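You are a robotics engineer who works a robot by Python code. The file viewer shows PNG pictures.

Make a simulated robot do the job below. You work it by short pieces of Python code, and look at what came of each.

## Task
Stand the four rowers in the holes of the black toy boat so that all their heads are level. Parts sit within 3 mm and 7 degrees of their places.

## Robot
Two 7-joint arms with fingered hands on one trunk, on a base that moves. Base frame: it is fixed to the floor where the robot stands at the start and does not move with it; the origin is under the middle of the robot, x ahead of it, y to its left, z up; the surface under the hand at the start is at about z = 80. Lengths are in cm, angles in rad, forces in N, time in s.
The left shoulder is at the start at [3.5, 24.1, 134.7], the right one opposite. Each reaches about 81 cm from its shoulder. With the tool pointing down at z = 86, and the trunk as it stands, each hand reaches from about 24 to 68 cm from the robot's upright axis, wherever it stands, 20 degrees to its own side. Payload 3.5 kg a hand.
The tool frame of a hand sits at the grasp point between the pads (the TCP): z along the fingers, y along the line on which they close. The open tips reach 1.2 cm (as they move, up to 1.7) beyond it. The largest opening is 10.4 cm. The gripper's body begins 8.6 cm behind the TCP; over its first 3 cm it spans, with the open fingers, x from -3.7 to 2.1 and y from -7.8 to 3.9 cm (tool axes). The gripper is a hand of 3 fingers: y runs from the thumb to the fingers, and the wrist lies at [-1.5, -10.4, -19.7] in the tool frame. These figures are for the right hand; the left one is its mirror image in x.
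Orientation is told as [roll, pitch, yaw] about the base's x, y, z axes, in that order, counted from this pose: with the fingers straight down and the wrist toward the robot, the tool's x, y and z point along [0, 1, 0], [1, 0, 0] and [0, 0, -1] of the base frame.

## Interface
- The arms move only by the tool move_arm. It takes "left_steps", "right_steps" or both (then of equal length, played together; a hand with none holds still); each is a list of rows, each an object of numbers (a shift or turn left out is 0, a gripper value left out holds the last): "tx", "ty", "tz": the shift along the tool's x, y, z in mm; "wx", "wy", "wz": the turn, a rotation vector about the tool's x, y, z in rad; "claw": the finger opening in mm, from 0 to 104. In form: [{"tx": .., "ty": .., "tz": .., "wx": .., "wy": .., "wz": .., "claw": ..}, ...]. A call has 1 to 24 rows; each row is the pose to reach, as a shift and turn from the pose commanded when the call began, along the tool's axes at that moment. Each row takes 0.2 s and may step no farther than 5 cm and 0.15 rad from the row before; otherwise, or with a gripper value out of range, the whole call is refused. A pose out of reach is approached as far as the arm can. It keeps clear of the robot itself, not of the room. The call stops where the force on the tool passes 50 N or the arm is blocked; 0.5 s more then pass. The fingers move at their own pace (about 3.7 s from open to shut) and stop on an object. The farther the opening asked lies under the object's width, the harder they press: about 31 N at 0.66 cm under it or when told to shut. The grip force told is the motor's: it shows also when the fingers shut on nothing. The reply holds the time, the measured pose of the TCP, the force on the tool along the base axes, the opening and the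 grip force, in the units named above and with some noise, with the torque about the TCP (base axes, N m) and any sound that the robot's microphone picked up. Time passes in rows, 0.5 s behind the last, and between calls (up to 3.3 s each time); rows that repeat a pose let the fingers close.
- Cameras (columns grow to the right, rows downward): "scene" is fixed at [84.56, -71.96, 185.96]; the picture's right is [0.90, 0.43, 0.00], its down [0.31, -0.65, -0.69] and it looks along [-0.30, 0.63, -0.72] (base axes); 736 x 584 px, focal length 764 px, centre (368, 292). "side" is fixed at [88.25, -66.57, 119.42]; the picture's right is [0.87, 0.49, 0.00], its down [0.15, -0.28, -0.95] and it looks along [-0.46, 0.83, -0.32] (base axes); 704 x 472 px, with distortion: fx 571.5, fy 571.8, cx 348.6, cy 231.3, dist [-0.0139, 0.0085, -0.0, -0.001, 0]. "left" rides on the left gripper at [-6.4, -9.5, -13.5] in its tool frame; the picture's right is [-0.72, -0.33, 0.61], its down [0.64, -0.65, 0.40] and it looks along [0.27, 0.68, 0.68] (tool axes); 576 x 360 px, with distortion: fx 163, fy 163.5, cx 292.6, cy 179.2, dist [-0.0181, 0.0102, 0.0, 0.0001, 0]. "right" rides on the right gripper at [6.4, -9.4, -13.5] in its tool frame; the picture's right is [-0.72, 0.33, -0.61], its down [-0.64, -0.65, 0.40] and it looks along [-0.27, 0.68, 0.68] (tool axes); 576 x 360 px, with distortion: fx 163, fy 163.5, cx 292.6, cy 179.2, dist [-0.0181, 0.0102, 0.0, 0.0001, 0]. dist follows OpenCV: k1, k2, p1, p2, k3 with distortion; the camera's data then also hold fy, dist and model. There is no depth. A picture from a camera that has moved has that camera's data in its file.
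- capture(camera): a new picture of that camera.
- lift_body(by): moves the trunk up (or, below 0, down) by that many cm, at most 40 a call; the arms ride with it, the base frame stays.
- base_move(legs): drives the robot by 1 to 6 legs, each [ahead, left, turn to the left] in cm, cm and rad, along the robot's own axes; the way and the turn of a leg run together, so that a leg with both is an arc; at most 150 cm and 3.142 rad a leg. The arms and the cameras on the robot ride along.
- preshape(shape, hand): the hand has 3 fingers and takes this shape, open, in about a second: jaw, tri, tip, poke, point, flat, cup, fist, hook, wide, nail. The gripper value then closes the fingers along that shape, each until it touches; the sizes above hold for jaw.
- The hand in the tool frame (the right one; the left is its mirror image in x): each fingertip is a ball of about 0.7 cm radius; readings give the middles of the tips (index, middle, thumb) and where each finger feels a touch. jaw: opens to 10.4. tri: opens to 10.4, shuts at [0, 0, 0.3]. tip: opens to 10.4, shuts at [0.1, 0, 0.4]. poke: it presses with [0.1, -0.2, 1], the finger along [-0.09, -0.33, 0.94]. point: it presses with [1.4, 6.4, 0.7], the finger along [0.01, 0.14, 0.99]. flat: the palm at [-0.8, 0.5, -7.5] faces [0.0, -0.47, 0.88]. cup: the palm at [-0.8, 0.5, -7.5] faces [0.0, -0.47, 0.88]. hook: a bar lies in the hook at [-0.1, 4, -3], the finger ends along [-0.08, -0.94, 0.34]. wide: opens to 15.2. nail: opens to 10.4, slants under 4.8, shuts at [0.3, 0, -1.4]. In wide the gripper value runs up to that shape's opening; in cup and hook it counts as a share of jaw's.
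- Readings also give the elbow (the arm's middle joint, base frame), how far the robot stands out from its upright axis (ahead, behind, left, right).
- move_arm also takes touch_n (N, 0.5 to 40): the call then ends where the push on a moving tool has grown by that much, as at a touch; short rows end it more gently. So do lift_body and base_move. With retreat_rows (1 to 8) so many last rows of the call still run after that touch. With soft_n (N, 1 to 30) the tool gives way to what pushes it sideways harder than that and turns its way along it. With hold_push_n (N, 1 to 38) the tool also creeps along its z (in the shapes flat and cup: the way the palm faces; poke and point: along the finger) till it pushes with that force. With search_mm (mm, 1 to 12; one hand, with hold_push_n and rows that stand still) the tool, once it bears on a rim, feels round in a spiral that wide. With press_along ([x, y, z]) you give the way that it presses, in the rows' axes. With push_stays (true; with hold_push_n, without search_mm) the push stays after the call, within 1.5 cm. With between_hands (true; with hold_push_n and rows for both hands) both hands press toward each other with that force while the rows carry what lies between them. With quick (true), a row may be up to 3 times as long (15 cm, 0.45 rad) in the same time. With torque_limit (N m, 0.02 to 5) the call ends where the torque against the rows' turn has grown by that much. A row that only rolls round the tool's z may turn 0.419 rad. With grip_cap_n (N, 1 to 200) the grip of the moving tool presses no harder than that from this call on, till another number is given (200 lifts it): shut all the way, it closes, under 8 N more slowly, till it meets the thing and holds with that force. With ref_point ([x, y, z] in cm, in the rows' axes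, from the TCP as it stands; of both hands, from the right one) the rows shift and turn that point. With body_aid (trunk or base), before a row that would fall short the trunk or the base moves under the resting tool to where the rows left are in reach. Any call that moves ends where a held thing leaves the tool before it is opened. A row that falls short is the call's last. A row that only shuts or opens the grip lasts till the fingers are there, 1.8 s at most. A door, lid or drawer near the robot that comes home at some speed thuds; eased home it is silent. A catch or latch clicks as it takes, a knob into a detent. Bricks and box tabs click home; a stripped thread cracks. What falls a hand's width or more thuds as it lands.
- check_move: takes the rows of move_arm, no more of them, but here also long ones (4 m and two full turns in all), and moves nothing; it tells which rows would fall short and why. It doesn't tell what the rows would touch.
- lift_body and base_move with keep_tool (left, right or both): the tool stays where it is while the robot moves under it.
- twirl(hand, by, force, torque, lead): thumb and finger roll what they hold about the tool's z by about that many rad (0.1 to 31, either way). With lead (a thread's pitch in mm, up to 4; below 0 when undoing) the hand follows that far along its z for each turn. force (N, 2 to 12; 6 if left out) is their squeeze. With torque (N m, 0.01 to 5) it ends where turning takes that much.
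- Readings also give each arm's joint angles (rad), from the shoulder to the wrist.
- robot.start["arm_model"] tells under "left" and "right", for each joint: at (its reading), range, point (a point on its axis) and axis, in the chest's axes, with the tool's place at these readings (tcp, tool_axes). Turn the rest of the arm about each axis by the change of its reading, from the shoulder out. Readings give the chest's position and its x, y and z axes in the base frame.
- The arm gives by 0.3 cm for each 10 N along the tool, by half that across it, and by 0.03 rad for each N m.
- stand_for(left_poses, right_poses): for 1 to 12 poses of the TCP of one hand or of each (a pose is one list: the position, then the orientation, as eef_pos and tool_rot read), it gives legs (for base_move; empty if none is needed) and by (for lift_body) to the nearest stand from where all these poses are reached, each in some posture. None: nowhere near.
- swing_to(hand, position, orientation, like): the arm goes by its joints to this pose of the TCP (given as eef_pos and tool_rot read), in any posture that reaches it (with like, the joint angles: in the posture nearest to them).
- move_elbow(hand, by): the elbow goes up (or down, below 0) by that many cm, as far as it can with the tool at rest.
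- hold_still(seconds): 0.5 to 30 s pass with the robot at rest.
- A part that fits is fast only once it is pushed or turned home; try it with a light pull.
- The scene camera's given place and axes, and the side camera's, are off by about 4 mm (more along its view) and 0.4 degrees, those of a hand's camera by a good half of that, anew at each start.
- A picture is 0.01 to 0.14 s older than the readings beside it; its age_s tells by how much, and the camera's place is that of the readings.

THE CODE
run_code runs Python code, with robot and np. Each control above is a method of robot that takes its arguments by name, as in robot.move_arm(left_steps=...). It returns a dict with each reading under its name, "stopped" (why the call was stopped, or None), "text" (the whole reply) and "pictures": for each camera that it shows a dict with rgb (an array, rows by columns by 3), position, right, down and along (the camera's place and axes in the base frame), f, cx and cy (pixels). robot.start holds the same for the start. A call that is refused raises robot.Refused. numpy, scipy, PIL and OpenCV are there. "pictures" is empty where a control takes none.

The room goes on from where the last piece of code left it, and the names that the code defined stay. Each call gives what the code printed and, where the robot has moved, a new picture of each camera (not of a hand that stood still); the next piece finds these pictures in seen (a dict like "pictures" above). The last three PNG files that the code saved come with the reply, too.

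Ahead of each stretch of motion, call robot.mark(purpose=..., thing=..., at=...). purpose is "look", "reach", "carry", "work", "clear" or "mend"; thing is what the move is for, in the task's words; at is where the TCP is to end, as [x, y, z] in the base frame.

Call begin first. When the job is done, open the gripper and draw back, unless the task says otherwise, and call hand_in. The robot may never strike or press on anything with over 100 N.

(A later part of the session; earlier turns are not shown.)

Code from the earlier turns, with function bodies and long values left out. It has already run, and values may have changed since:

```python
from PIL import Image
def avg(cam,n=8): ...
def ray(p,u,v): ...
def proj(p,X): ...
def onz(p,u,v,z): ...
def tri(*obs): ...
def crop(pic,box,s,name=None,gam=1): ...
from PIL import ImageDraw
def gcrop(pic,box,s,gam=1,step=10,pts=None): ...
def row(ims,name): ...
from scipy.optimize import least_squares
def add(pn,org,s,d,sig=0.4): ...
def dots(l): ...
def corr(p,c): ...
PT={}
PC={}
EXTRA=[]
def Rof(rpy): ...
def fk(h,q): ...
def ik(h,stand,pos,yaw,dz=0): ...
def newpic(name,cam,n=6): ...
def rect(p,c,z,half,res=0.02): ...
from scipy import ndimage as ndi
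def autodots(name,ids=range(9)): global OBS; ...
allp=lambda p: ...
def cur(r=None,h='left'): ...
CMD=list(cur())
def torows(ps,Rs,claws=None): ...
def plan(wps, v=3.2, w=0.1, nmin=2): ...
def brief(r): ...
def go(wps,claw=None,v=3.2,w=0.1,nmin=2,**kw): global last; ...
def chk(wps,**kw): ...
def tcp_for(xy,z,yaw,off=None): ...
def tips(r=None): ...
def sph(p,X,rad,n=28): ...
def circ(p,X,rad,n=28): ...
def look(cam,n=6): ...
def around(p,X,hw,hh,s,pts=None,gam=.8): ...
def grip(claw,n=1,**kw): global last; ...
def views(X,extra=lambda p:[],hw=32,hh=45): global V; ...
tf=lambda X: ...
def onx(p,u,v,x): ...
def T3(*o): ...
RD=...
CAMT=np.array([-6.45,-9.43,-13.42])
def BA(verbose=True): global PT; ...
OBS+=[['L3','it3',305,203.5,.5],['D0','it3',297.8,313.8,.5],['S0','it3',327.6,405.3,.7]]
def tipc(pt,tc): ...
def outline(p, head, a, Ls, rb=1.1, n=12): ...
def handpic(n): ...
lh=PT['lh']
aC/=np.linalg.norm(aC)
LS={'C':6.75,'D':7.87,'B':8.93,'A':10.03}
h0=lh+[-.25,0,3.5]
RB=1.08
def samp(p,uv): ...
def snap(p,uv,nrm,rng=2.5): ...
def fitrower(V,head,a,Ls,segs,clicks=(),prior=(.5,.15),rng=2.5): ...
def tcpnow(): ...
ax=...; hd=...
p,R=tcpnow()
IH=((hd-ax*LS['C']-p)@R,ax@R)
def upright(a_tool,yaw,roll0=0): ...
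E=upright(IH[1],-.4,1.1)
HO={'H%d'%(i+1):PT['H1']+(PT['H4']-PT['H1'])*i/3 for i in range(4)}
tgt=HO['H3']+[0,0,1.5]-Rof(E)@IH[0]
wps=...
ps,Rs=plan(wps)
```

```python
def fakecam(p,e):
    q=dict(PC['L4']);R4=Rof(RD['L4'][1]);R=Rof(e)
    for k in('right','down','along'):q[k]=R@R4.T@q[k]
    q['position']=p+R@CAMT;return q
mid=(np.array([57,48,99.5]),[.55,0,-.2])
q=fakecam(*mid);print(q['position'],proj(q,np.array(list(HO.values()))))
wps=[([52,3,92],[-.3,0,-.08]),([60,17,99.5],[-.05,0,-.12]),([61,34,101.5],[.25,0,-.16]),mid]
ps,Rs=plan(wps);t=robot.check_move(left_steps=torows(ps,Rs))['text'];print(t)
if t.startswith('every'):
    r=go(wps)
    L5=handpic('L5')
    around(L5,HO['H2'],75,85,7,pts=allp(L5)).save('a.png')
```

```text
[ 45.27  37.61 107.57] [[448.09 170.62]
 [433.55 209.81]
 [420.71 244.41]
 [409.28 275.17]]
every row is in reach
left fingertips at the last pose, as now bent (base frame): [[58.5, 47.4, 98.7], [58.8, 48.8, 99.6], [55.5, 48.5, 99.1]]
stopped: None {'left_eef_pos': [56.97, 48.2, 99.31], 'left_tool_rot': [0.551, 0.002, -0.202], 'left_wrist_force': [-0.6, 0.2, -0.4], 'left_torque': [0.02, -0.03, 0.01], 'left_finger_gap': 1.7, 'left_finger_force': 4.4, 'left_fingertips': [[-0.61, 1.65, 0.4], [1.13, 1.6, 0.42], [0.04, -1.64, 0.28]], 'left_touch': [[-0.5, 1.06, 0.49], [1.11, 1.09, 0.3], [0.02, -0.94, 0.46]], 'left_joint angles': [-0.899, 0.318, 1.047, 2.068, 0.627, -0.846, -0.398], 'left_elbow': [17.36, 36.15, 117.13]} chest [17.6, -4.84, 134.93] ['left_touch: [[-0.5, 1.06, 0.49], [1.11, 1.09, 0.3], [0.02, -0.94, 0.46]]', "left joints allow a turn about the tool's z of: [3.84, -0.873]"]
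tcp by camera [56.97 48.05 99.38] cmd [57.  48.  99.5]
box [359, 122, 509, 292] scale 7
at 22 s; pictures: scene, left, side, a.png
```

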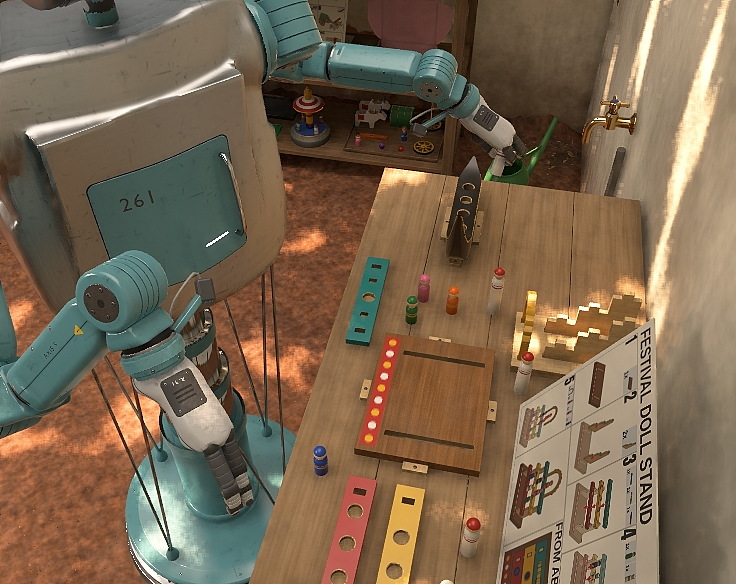

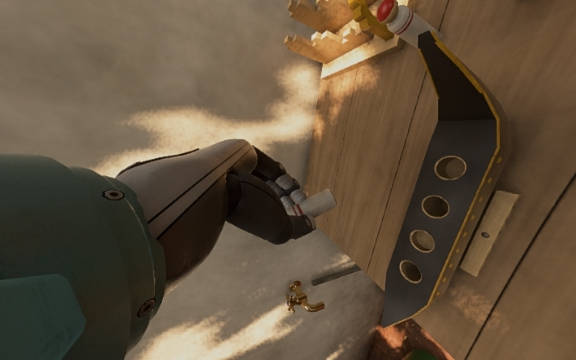

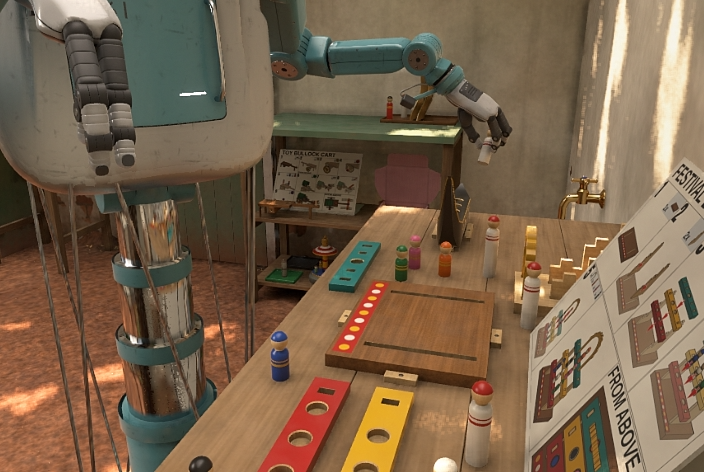

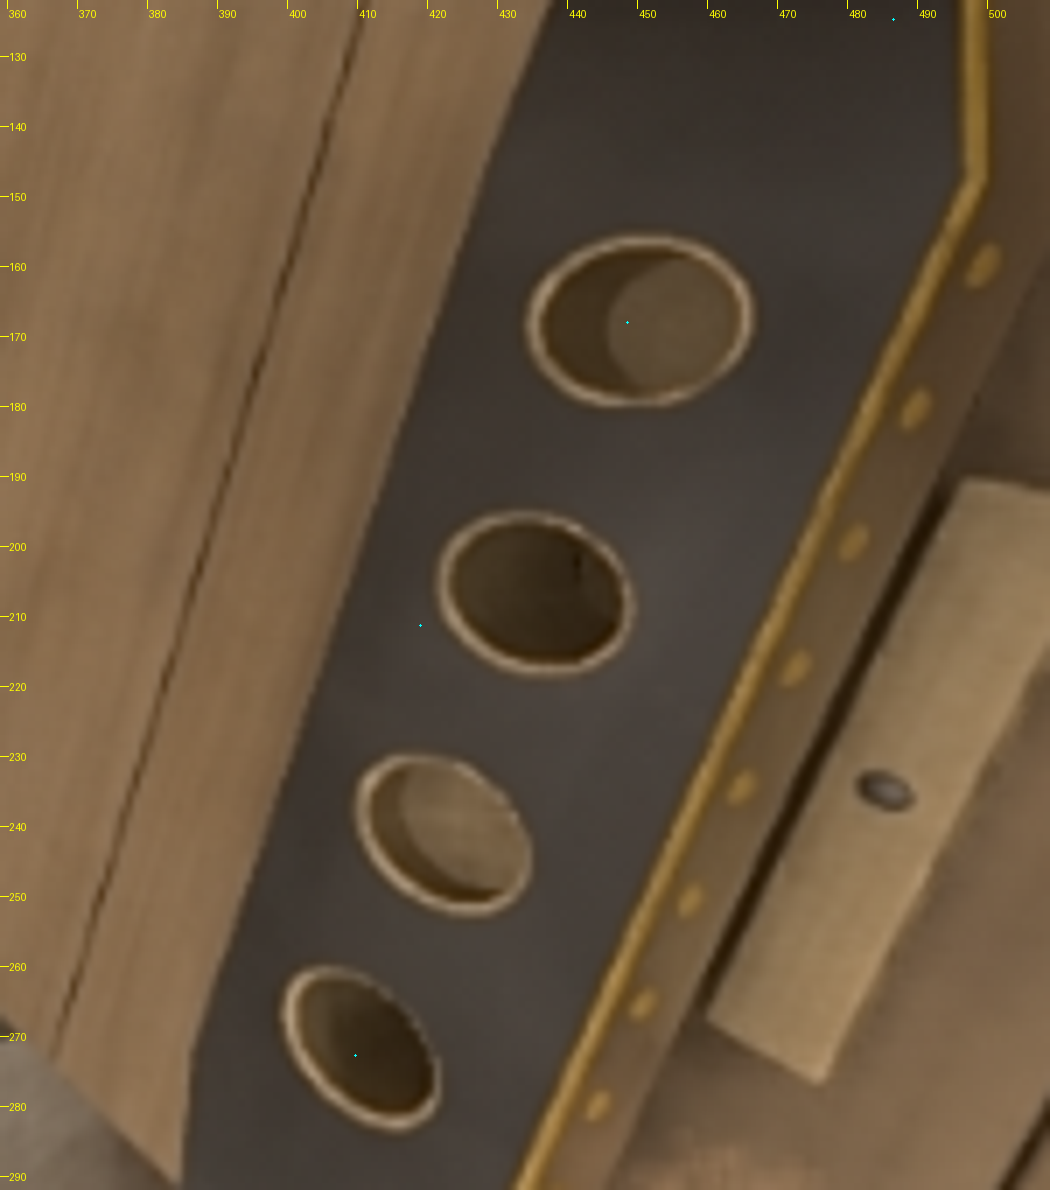

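```python
def ringfit(p,c,r0=1.32):
    t=np.linspace(0,2*np.pi,48,endpoint=False);c=np.array(c,float)
    for it in range(3):
        Q=[]
        for a in t:
            rr=np.linspace(r0-.4,r0+.4,41)[:,None];X=c+rr*[np.cos(a),np.sin(a),0];v=samp(p,proj(p,X));v=v[:,0]-.5*v[:,2]
            g=-np.gradient(ndi.gaussian_filter1d(v,2));Q.append(X[np.argmax(g)])
        Q=np.array(Q);s=least_squares(lambda x:(np.linalg.norm(Q[:,:2]-x[:2],axis=1)-x[2])/.04,[c[0],c[1],r0],loss='cauchy');c[:2]=s.x[:2];r0=s.x[2]
    return c,r0
for k,c_ in HO.items():
    c2,rr=ringfit(L5,c_);print(k,c2,rr);OBS.append(['L5',k,*proj(L5,c2)[0],.3])
add('L5',(359,122),7,dict(bsl=(886,790)),.4)
def boatc(pt,tc):
    H=np.array([pt['H%d'%i] for i in(1,2,3,4)]);return np.r_[(H[:,2]-H[:,2].mean())/.02,np.diff(H[:,:2],2,axis=0).ravel()/.05,(pt['bsl'][2]-pt['bsr'][2])/.03,(pt['bsl'][2]-pt['bsn'][2])/.03]
EXTRA[:]=[tipc,boatc]
BA(['H','hA','hB','hD','bs'])
HO={k:PT[k] for k in HO}
P5=dict(PC['L5']);P5['f32']=avg('left',40)['f32']
def holeview(P5,name):
    ims=[];ims2=[]
    for k,c_ in HO.items():
        im,W=rect(P5,c_,c_[2],1.6,.01);g=im.mean(2);m=np.linalg.norm(W[...,:2]-c_[:2],axis=2)<1.0
        lo,hi=np.percentile(g[m],[1,97]);a=Image.fromarray(np.uint8(np.clip((g-lo)/(hi-lo),0,1)**.7*255)).convert('RGB');ims.append(a.copy());d=ImageDraw.Draw(a)
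        for dep,col in zip((1.2,2.3,3.4,4.5),('red','lime','cyan','yellow')):
            for uv in circ(P5,c_-[0,0,dep],1.18,40):
                X=onz(P5,*uv,c_[2]);x=160-(X[1]-c_[1])*100;y=160-(X[0]-c_[0])*100
                if np.hypot(x-160,y-160)<135:d.ellipse([x-1,y-1,x+1,y+1],fill=col)
        ims2.append(a)
    o=Image.new('RGB',(321*4,642))
    for i in range(4):o.paste(ims[i],(321*i,0));o.paste(ims2[i],(321*i,321))
    o.save(name)
holeview(P5,'a.png')
```

```text
H1 [52.69 40.65 85.67] 1.2792262650150779
H2 [51.71 44.91 85.65] 1.2917156437276047
H3 [50.74 49.21 85.63] 1.2854954925891515
H4 [49.76 53.46 85.61] 1.3075232937984615
cost 35.980918224219565 484 195
scene [ 0.27 -0.57  0.07] [0.17 0.29 0.16]
side [-0.17  0.01  0.27] [ 0.04  0.15 -0.09]
left [-0.19  0.16 -0.02] [-0.17  0.06  0.23]
right [-0.25 -0.22 -0.2 ] [-0.11 -0.06  0.02]
H1 [52.73 40.76 85.53] [0.12 0.11 0.18]
H2 [51.74 45.04 85.53] [0.12 0.12 0.18]
H3 [50.76 49.32 85.53] [0.12 0.14 0.19]
H4 [49.77 53.59 85.53] [0.13 0.17 0.19]
bsl [48.06 46.43 80.84] [0.12 0.13 0.2 ]
bsn [53.87 35.9  80.84] [0.14 0.16 0.2 ]
bsr [54.44 47.94 80.83] [0.16 0.25 0.2 ]
hA [64.78 27.11 89.94] [0.13 0.12 0.14]
hB [74.93 11.33 88.81] [0.13 0.11 0.13]
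hBl [ 51.16 -16.93  85.04] [0.1  0.08 0.12]
hD [ 76.7  -19.69  87.79] [0.12 0.1  0.12]
 out R1 hBl [-0.39 -1.34]
at 22 s; pictures: a.png
```

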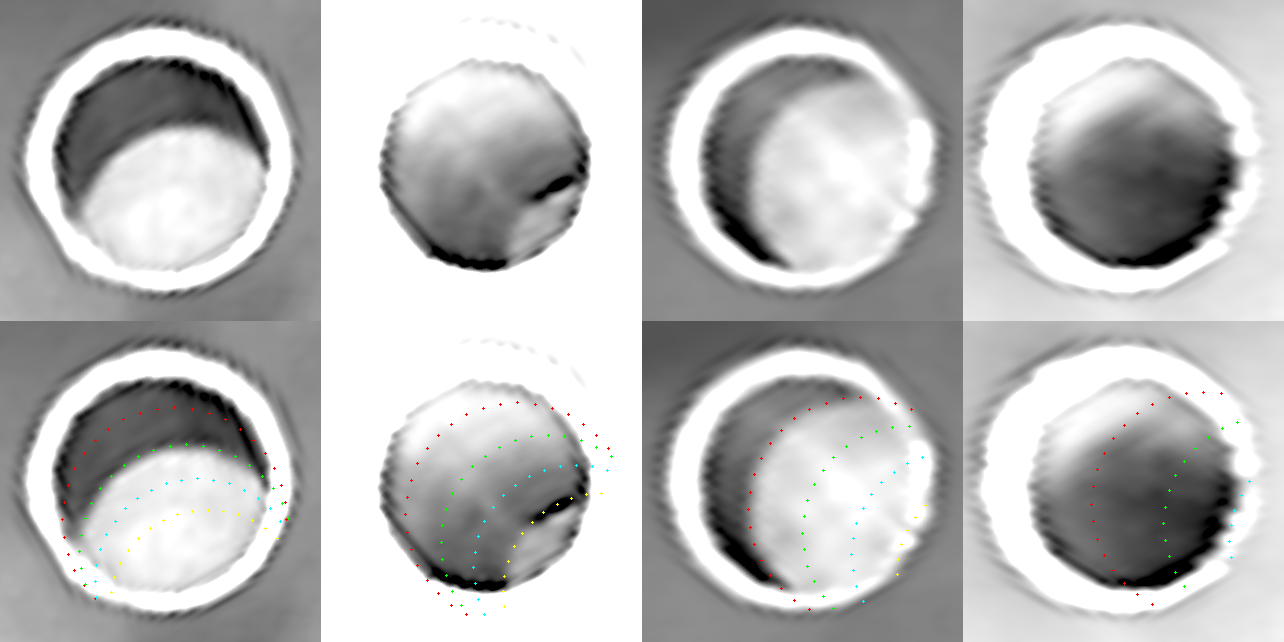

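```python
tgt=HO['H3']+[0,0,1.0]-Rof(E)@IH[0]
wps=[(tgt+[.8,0,2.6],[1.05,.02,-.38]),(tgt,E)]
ps,Rs=plan(wps,v=2.5,w=.08);t=robot.check_move(left_steps=torows(ps,Rs))['text'];print(t)
if t.startswith('every'):
    r=go(wps,v=2.5,w=.08)
    p,R=tcpnow();ax=R@IH[1];hd=p+R@IH[0]+ax*LS['C']
    views(HO['H3']+[0,0,3],lambda p:[outline(p,hd,ax,LS['C'],RB)]+[circ(p,h,1.3) for h in HO.values()],hw=55,hh=45)
```

```text
every row is in reach
left fingertips at the last pose, as now bent (base frame): [[52.0, 48.1, 89.7], [52.3, 48.7, 91.2], [49.1, 49.5, 90.3]]
stopped: None {'left_eef_pos': [50.47, 48.75, 90.42], 'left_tool_rot': [1.131, 0.027, -0.404], 'left_wrist_force': [0.9, 1.0, -0.5], 'left_torque': [0.0, 0.0, -0.03], 'left_finger_gap': 1.68, 'left_finger_force': 5.3, 'left_fingertips': [[-0.61, 1.65, 0.4], [1.13, 1.6, 0.42], [0.04, -1.64, 0.28]], 'left_touch': [[-0.48, 1.09, 0.49], [1.05, 1.11, 0.31], [0.0, -0.97, 0.39]], 'left_joint angles': [-0.749, -0.112, 0.888, 1.794, 0.03, -0.014, -0.78], 'left_elbow': [12.33, 23.83, 112.22]} chest [17.59, -4.83, 134.93] ['left_touch: [[-0.48, 1.09, 0.49], [1.05, 1.11, 0.31], [0.0, -0.97, 0.39]]', "left joints allow a turn about the tool's z of: [4.887, 0.0]"]
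tcp read [50.47 48.75 90.42] cam [50.47 48.54 90.36] cmd [50.48 48.61 90.54]
box [412, 143, 522, 233] scale 9
box [401, 146, 511, 236] scale 9
box [261, 160, 371, 250] scale 9
at 25 s; pictures: scene, left, side, a.png, b.png
```

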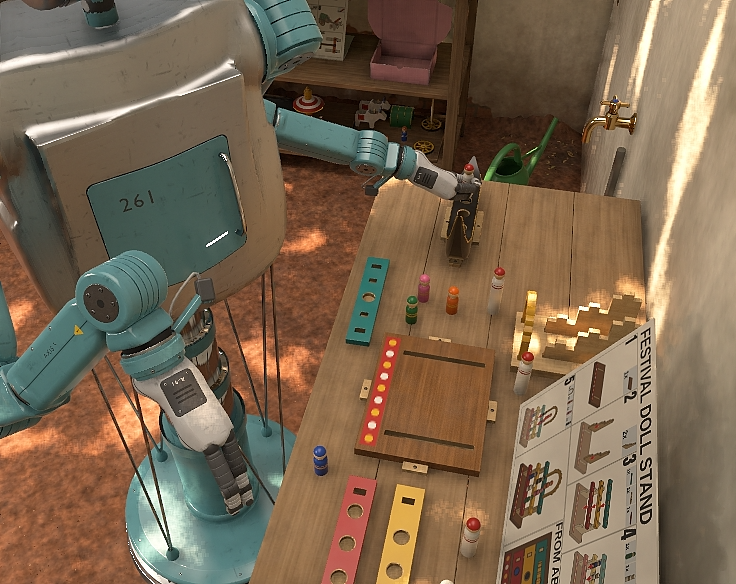

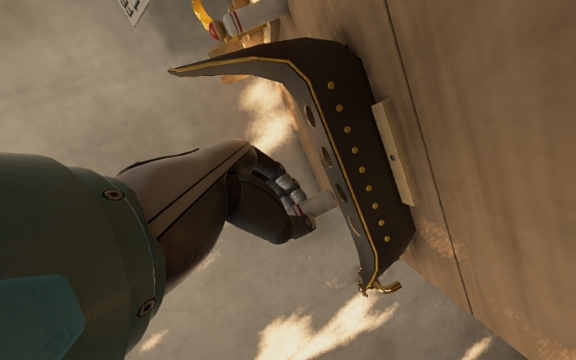

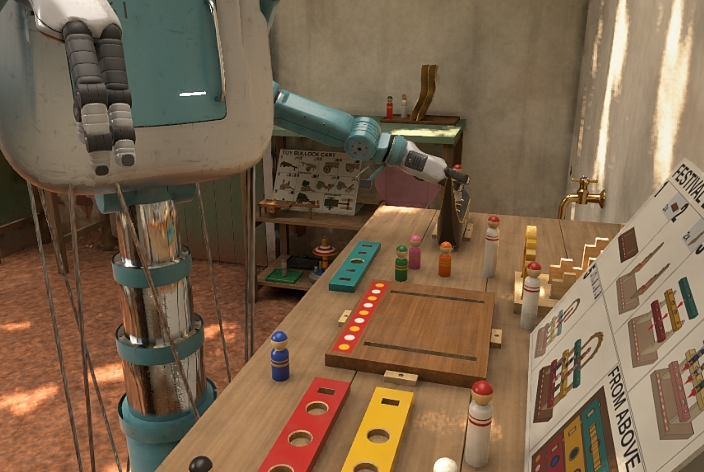

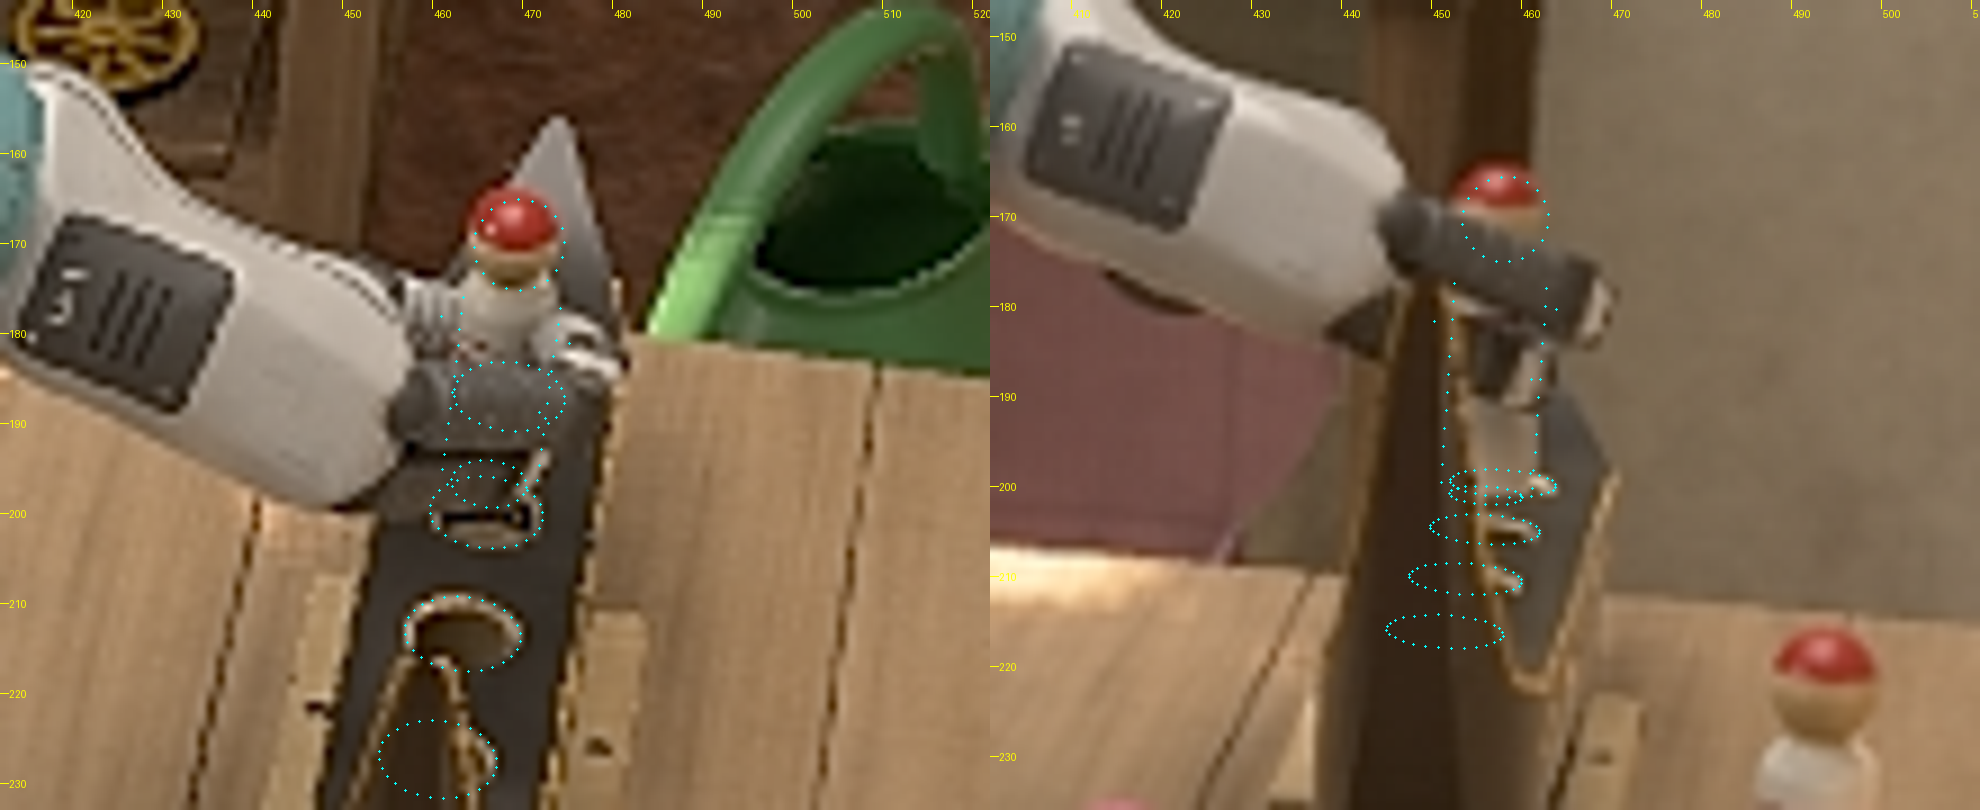

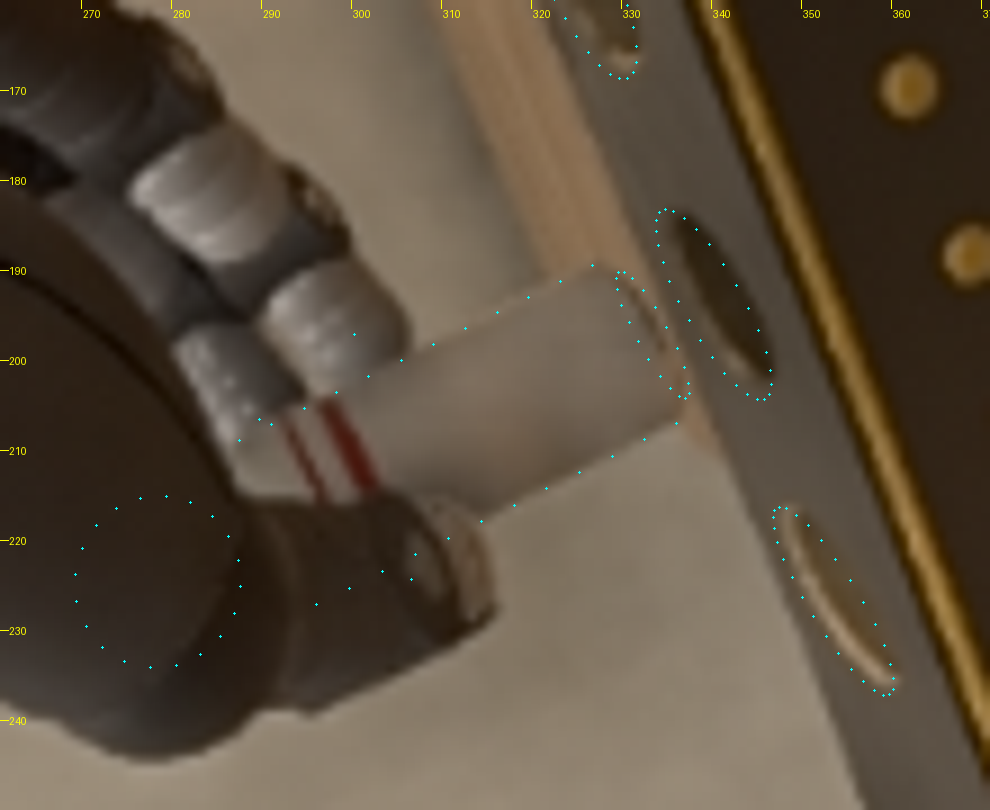

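```python
r=go([(CMD[0]+[.05,0,-.6],E),(CMD[0]+[.05,0,-2.4],E)],v=.45,touch_n=2.5)
p,R=tcpnow();ax=R@IH[1];hd=p+R@IH[0]+ax*(LS['C']+.2);print('base',hd-ax*LS['C'])
views(HO['H3']+[0,0,3],lambda p:[outline(p,hd,ax,LS['C'],RB)]+[circ(p,h,1.3) for h in HO.values()],hw=45,hh=45)
```

```text
stopped: stopped in row 8 (left hand): the force on the tool changed by as much as was asked; the commanded pose now lies on the row's line, as far along as the tool got {'left_eef_pos': [50.45, 48.63, 87.94], 'left_tool_rot': [1.139, 0.022, -0.403], 'left_wrist_force': [0.4, -0.4, 0.4], 'left_torque': [0.0, 0.02, 0.01], 'left_finger_gap': 1.63, 'left_finger_force': 5.6, 'left_fingertips': [[-0.6, 1.48, 0.39], [1.13, 1.6, 0.42], [0.11, -1.64, 0.29]], 'left_touch': [[-0.51, 0.98, 0.5], [1.07, 1.13, 0.25], [0.05, -0.99, 0.39]], 'left_joint angles': [-0.696, -0.108, 0.888, 1.691, 0.009, 0.058, -0.798], 'left_elbow': [13.73, 23.4, 110.98]} chest [17.59, -4.85, 134.93] ['left_touch: [[-0.51, 0.98, 0.5], [1.07, 1.13, 0.25], [0.05, -0.99, 0.39]]', "left joints allow a turn about the tool's z of: [4.887, 0.0]", "stopped in row 8 (left hand): the force on the tool changed by as much as was asked; the commanded pose now lies on the row's line, as far along as the tool got"]
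tcp read [50.45 48.63 87.94] cam [50.46 48.46 88.12] cmd [50.45 48.63 87.94]
base [50.74 49.23 84.24]
box [422, 143, 512, 233] scale 9
box [411, 146, 501, 236] scale 9
box [253, 170, 343, 260] scale 9
at 27 s; pictures: scene, left, side, a.png, b.png
```

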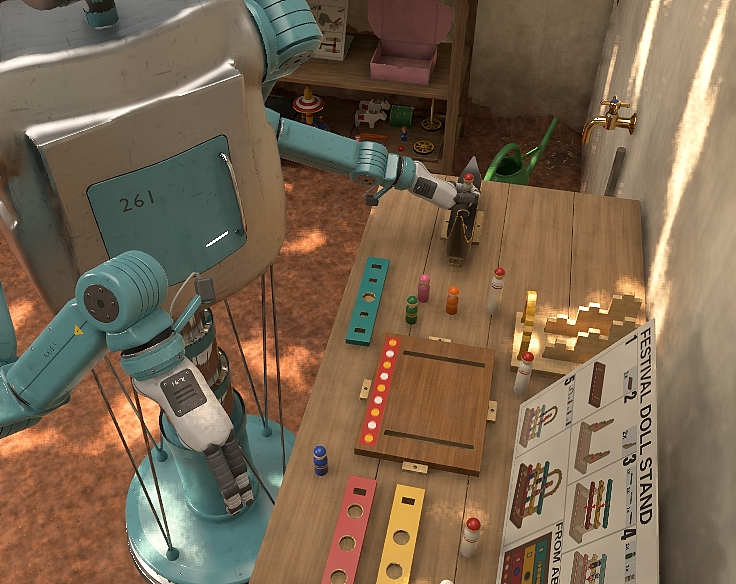

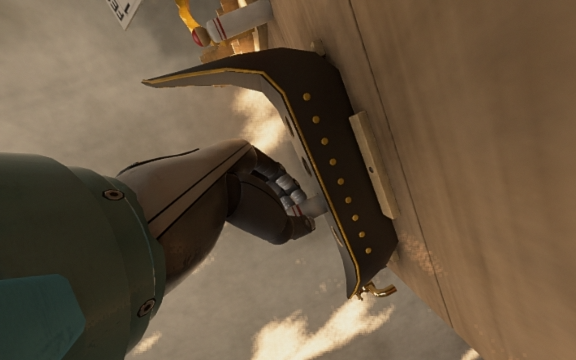

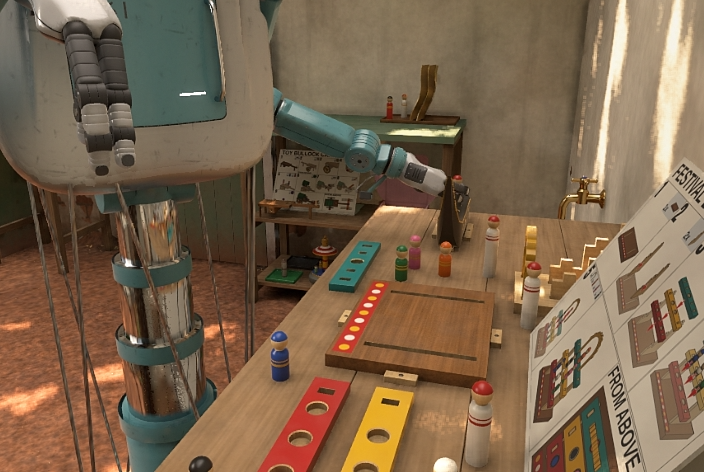

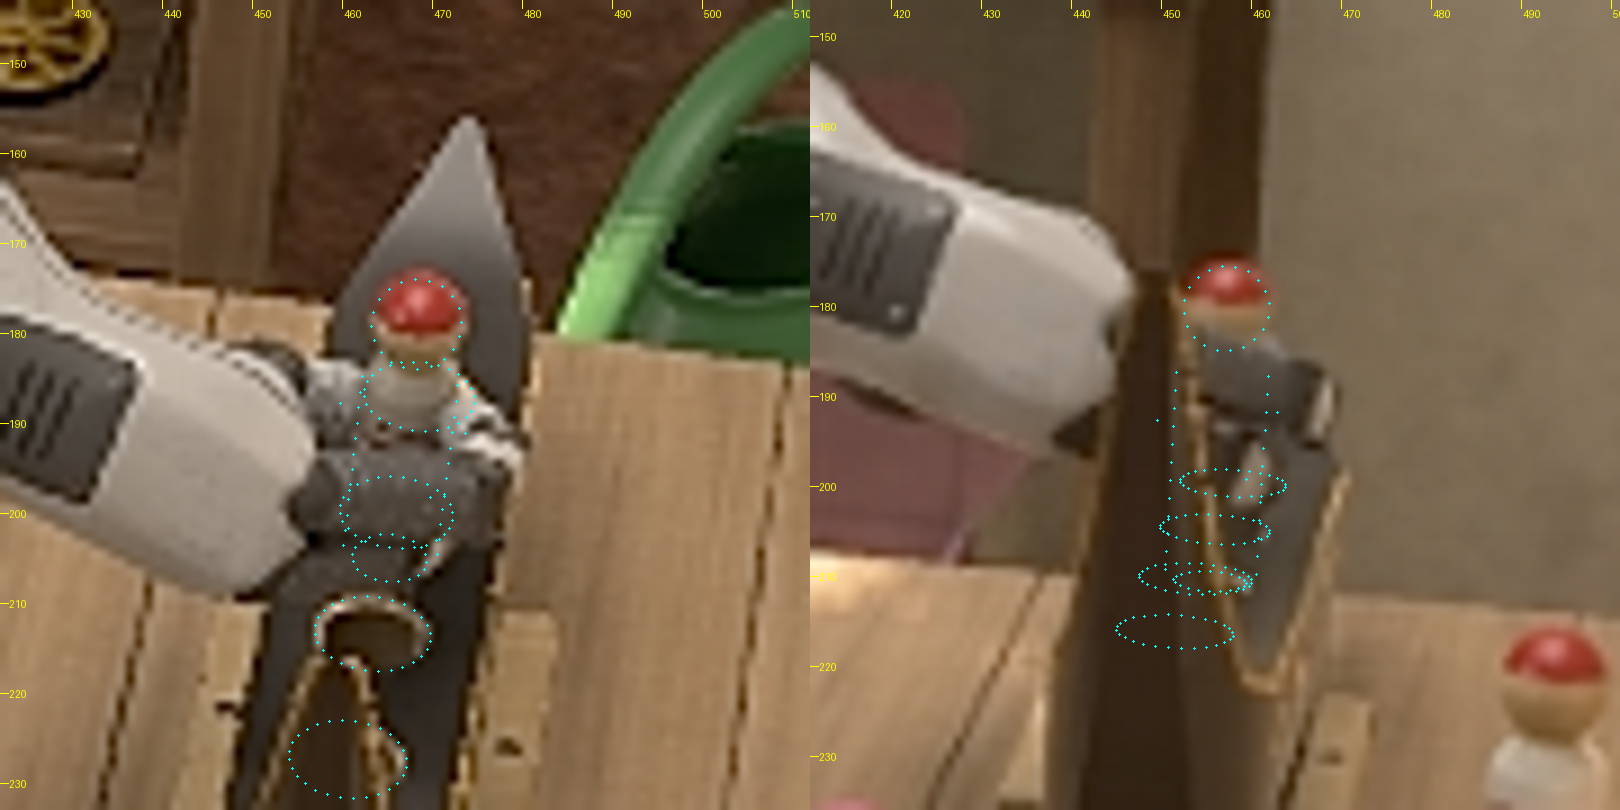

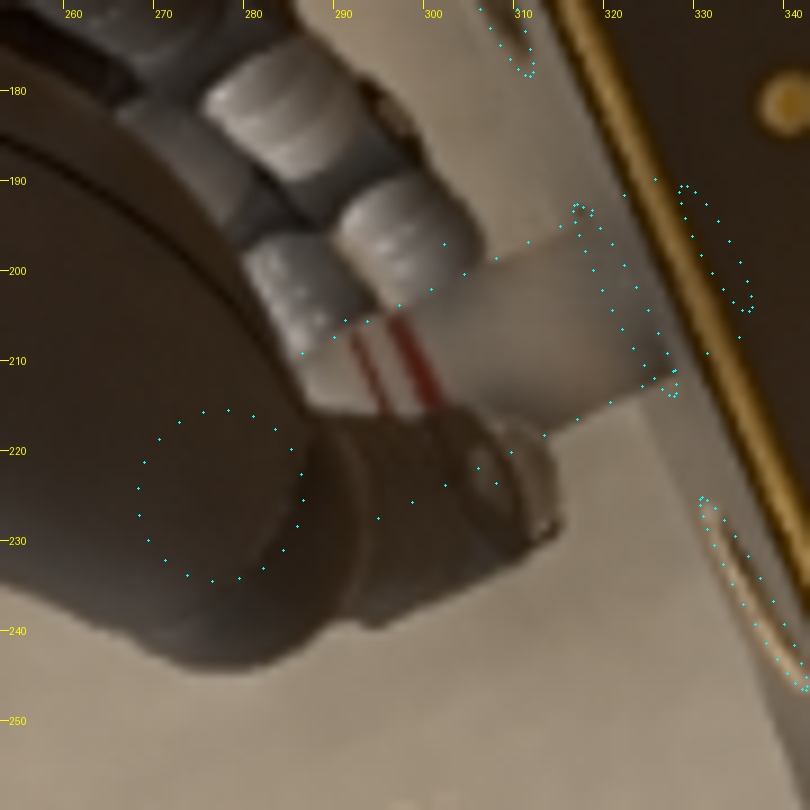

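```python
CMD[:]=[np.array([50.52,48.6,88.12]),Rof(E)]
c=PT['hD'];OFF=np.array([.12,.03,0])
up=CMD[0]+[-.4,-.9,7.5]
robot.mark(purpose='clear',thing='shortest rower',at=up.tolist())
ps,Rs=plan([(up,[1.05,.02,-.4])],v=2.2)
rows=[{'claw':42}]+torows(ps,Rs,42)
print(robot.check_move(left_steps=rows)['text'])
r=last=robot.move_arm(left_steps=rows);brief(r);CMD[:]=[ps[-1],Rs[-1]]
assert not r['stopped']
wps=[([56,46,100.5],[.7,0,-.25]),([62,32,101.5],[.3,0,-.2]),([68,6,99],[0,0,-.35]),([75,-16,94.5],-.5),(tcp_for(c,91,-.5),-.5)]
ps,Rs=plan(wps);t=robot.check_move(left_steps=torows(ps,Rs))['text'];print(t)
if t.startswith('every'):
    robot.mark(purpose='reach',thing='second-shortest rower',at=tcp_for(c,85.5,-.5).tolist())
    r=go(wps)
    L6=handpic('L6')
    views(c+[0,0,-1],lambda p:[outline(p,c,[0,0,1],LS['D'],RB)],hw=40,hh=60)
```

```text
every row is in reach
left fingertips at the last pose, as now bent (base frame): [[51.5, 47.2, 94.9], [52.0, 47.9, 96.4], [48.8, 48.6, 95.6]]
stopped: None {'left_eef_pos': [50.14, 47.6, 95.64], 'left_tool_rot': [1.05, 0.023, -0.404], 'left_wrist_force': [0.3, -0.2, -0.7], 'left_torque': [-0.01, 0.01, 0.0], 'left_finger_gap': 3.98, 'left_finger_force': 0.0, 'left_fingertips': [[-0.57, 2.8, 0.41], [1.16, 2.82, 0.46], [-0.08, -2.89, 0.32]], 'left_joint angles': [-0.944, -0.063, 0.848, 2.044, -0.047, -0.216, -0.48], 'left_elbow': [9.9, 27.14, 116.4]} chest [17.57, -4.84, 134.89] ["left joints allow a turn about the tool's z of: [3.316, -0.175]"]
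every row is in reach
left fingertips at the last pose, as now bent (base frame): [[78.7, -21.7, 90.8], [79.5, -20.2, 90.8], [74.0, -18.4, 90.9]]
stopped: None {'left_eef_pos': [76.42, -19.78, 91.17], 'left_tool_rot': [-0.002, -0.004, -0.504], 'left_wrist_force': [-0.7, -0.5, 0.1], 'left_torque': [-0.01, 0.03, 0.03], 'left_finger_gap': 3.95, 'left_finger_force': 0.1, 'left_fingertips': [[-0.57, 2.8, 0.41], [1.16, 2.82, 0.46], [-0.08, -2.89, 0.32]], 'left_joint angles': [0.716, 0.161, -0.609, 1.077, 0.176, -1.009, 0.517], 'left_elbow': [50.2, 8.01, 112.78]} chest [17.57, -4.83, 134.94] ["left joints allow a turn about the tool's z of: [1.047, -1.047]"]
tcp by camera [ 76.59 -19.83  91.21] cmd [ 76.62 -19.78  91.  ]
box [432, 468, 512, 588] scale 9
box [441, 341, 521, 461] scale 9
box [279, 159, 359, 279] scale 9
at 35 s; pictures: scene, left, side, a.png, b.png
```

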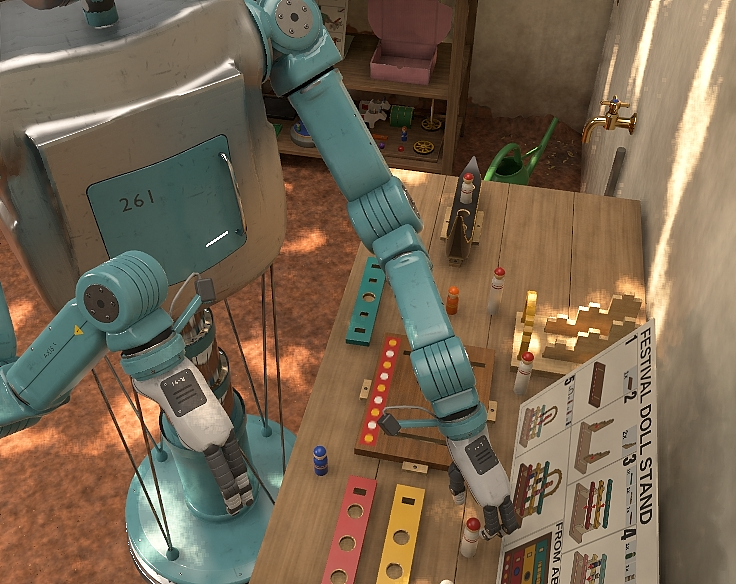

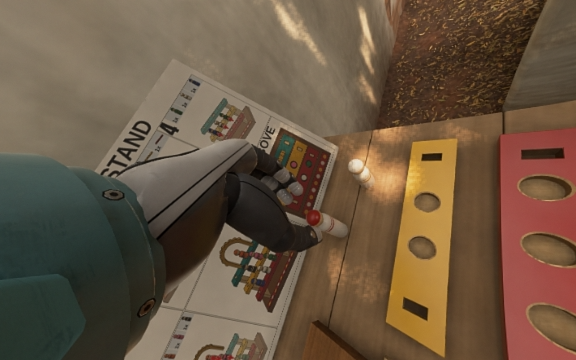

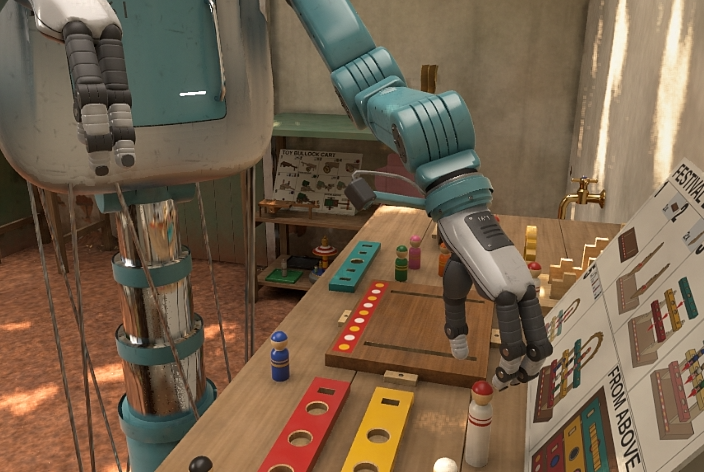

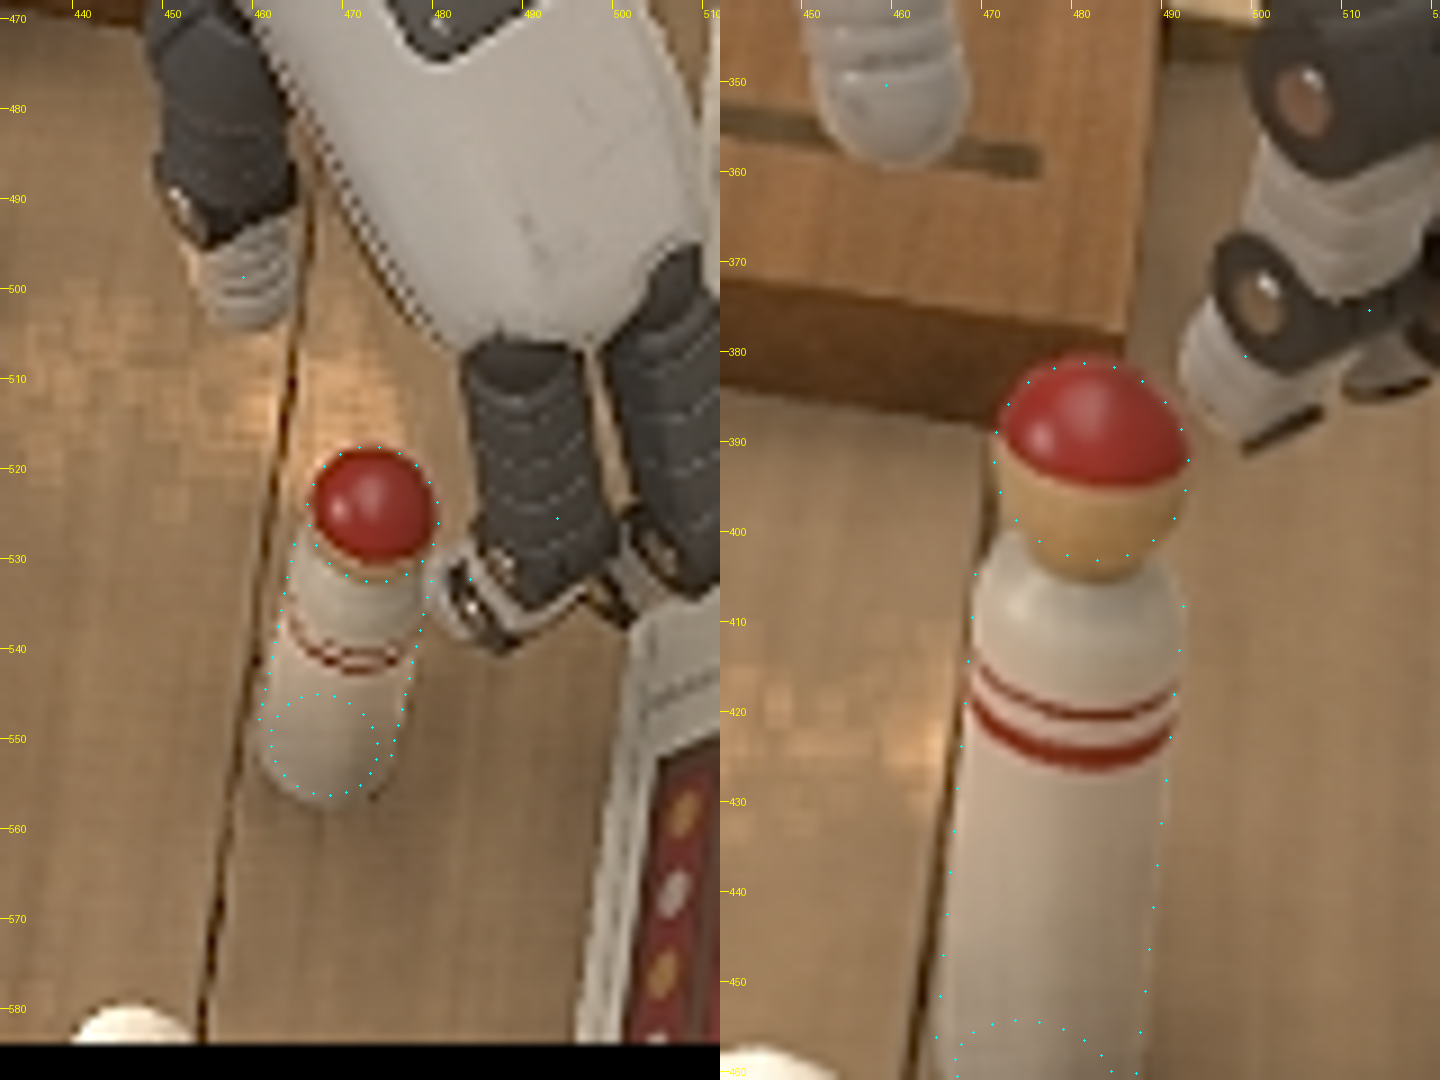

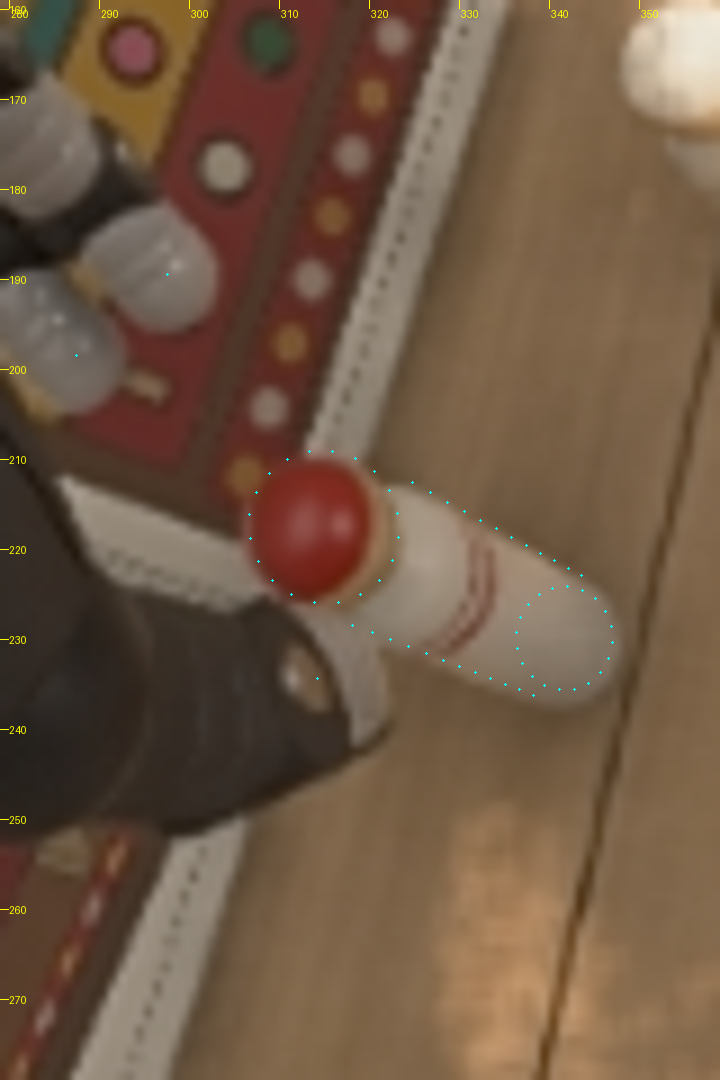

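```python
t=CMD[0]+CMD[1][:,0]*.05;t[2]=85.4
r=go([(t,-.5)],claw=32,v=2)
p,R=tcpnow();print('rower in tool',(c-p)@R)
views(c+[0,0,-2],lambda p:[outline(p,c,[0,0,1],LS['D'],RB)],hw=40,hh=55)
```

```text
stopped: None {'left_eef_pos': [76.64, -19.69, 85.65], 'left_tool_rot': [-0.004, -0.006, -0.502], 'left_wrist_force': [-0.7, 0.0, 0.6], 'left_torque': [0.01, -0.02, 0.02], 'left_finger_gap': 3.29, 'left_finger_force': 0.1, 'left_fingertips': [[-0.58, 2.29, 0.38], [1.13, 2.41, 0.34], [-0.01, -2.39, 0.31]], 'left_joint angles': [0.724, 0.099, -0.616, 0.82, 0.147, -0.794, 0.513], 'left_elbow': [49.7, 6.57, 113.18]} chest [17.58, -4.83, 134.94] ["left joints allow a turn about the tool's z of: [0.524, -0.698]"]
tcp read [ 76.64 -19.69  85.65] cam [ 76.65 -19.65  85.72] cmd [ 76.64 -19.74  85.4 ]
rower in tool [-0.    0.07 -2.1 ]
box [432, 476, 512, 586] scale 9
box [440, 355, 520, 465] scale 9
box [258, 153, 338, 263] scale 9
at 36 s; pictures: scene, left, side, a.png, b.png
```

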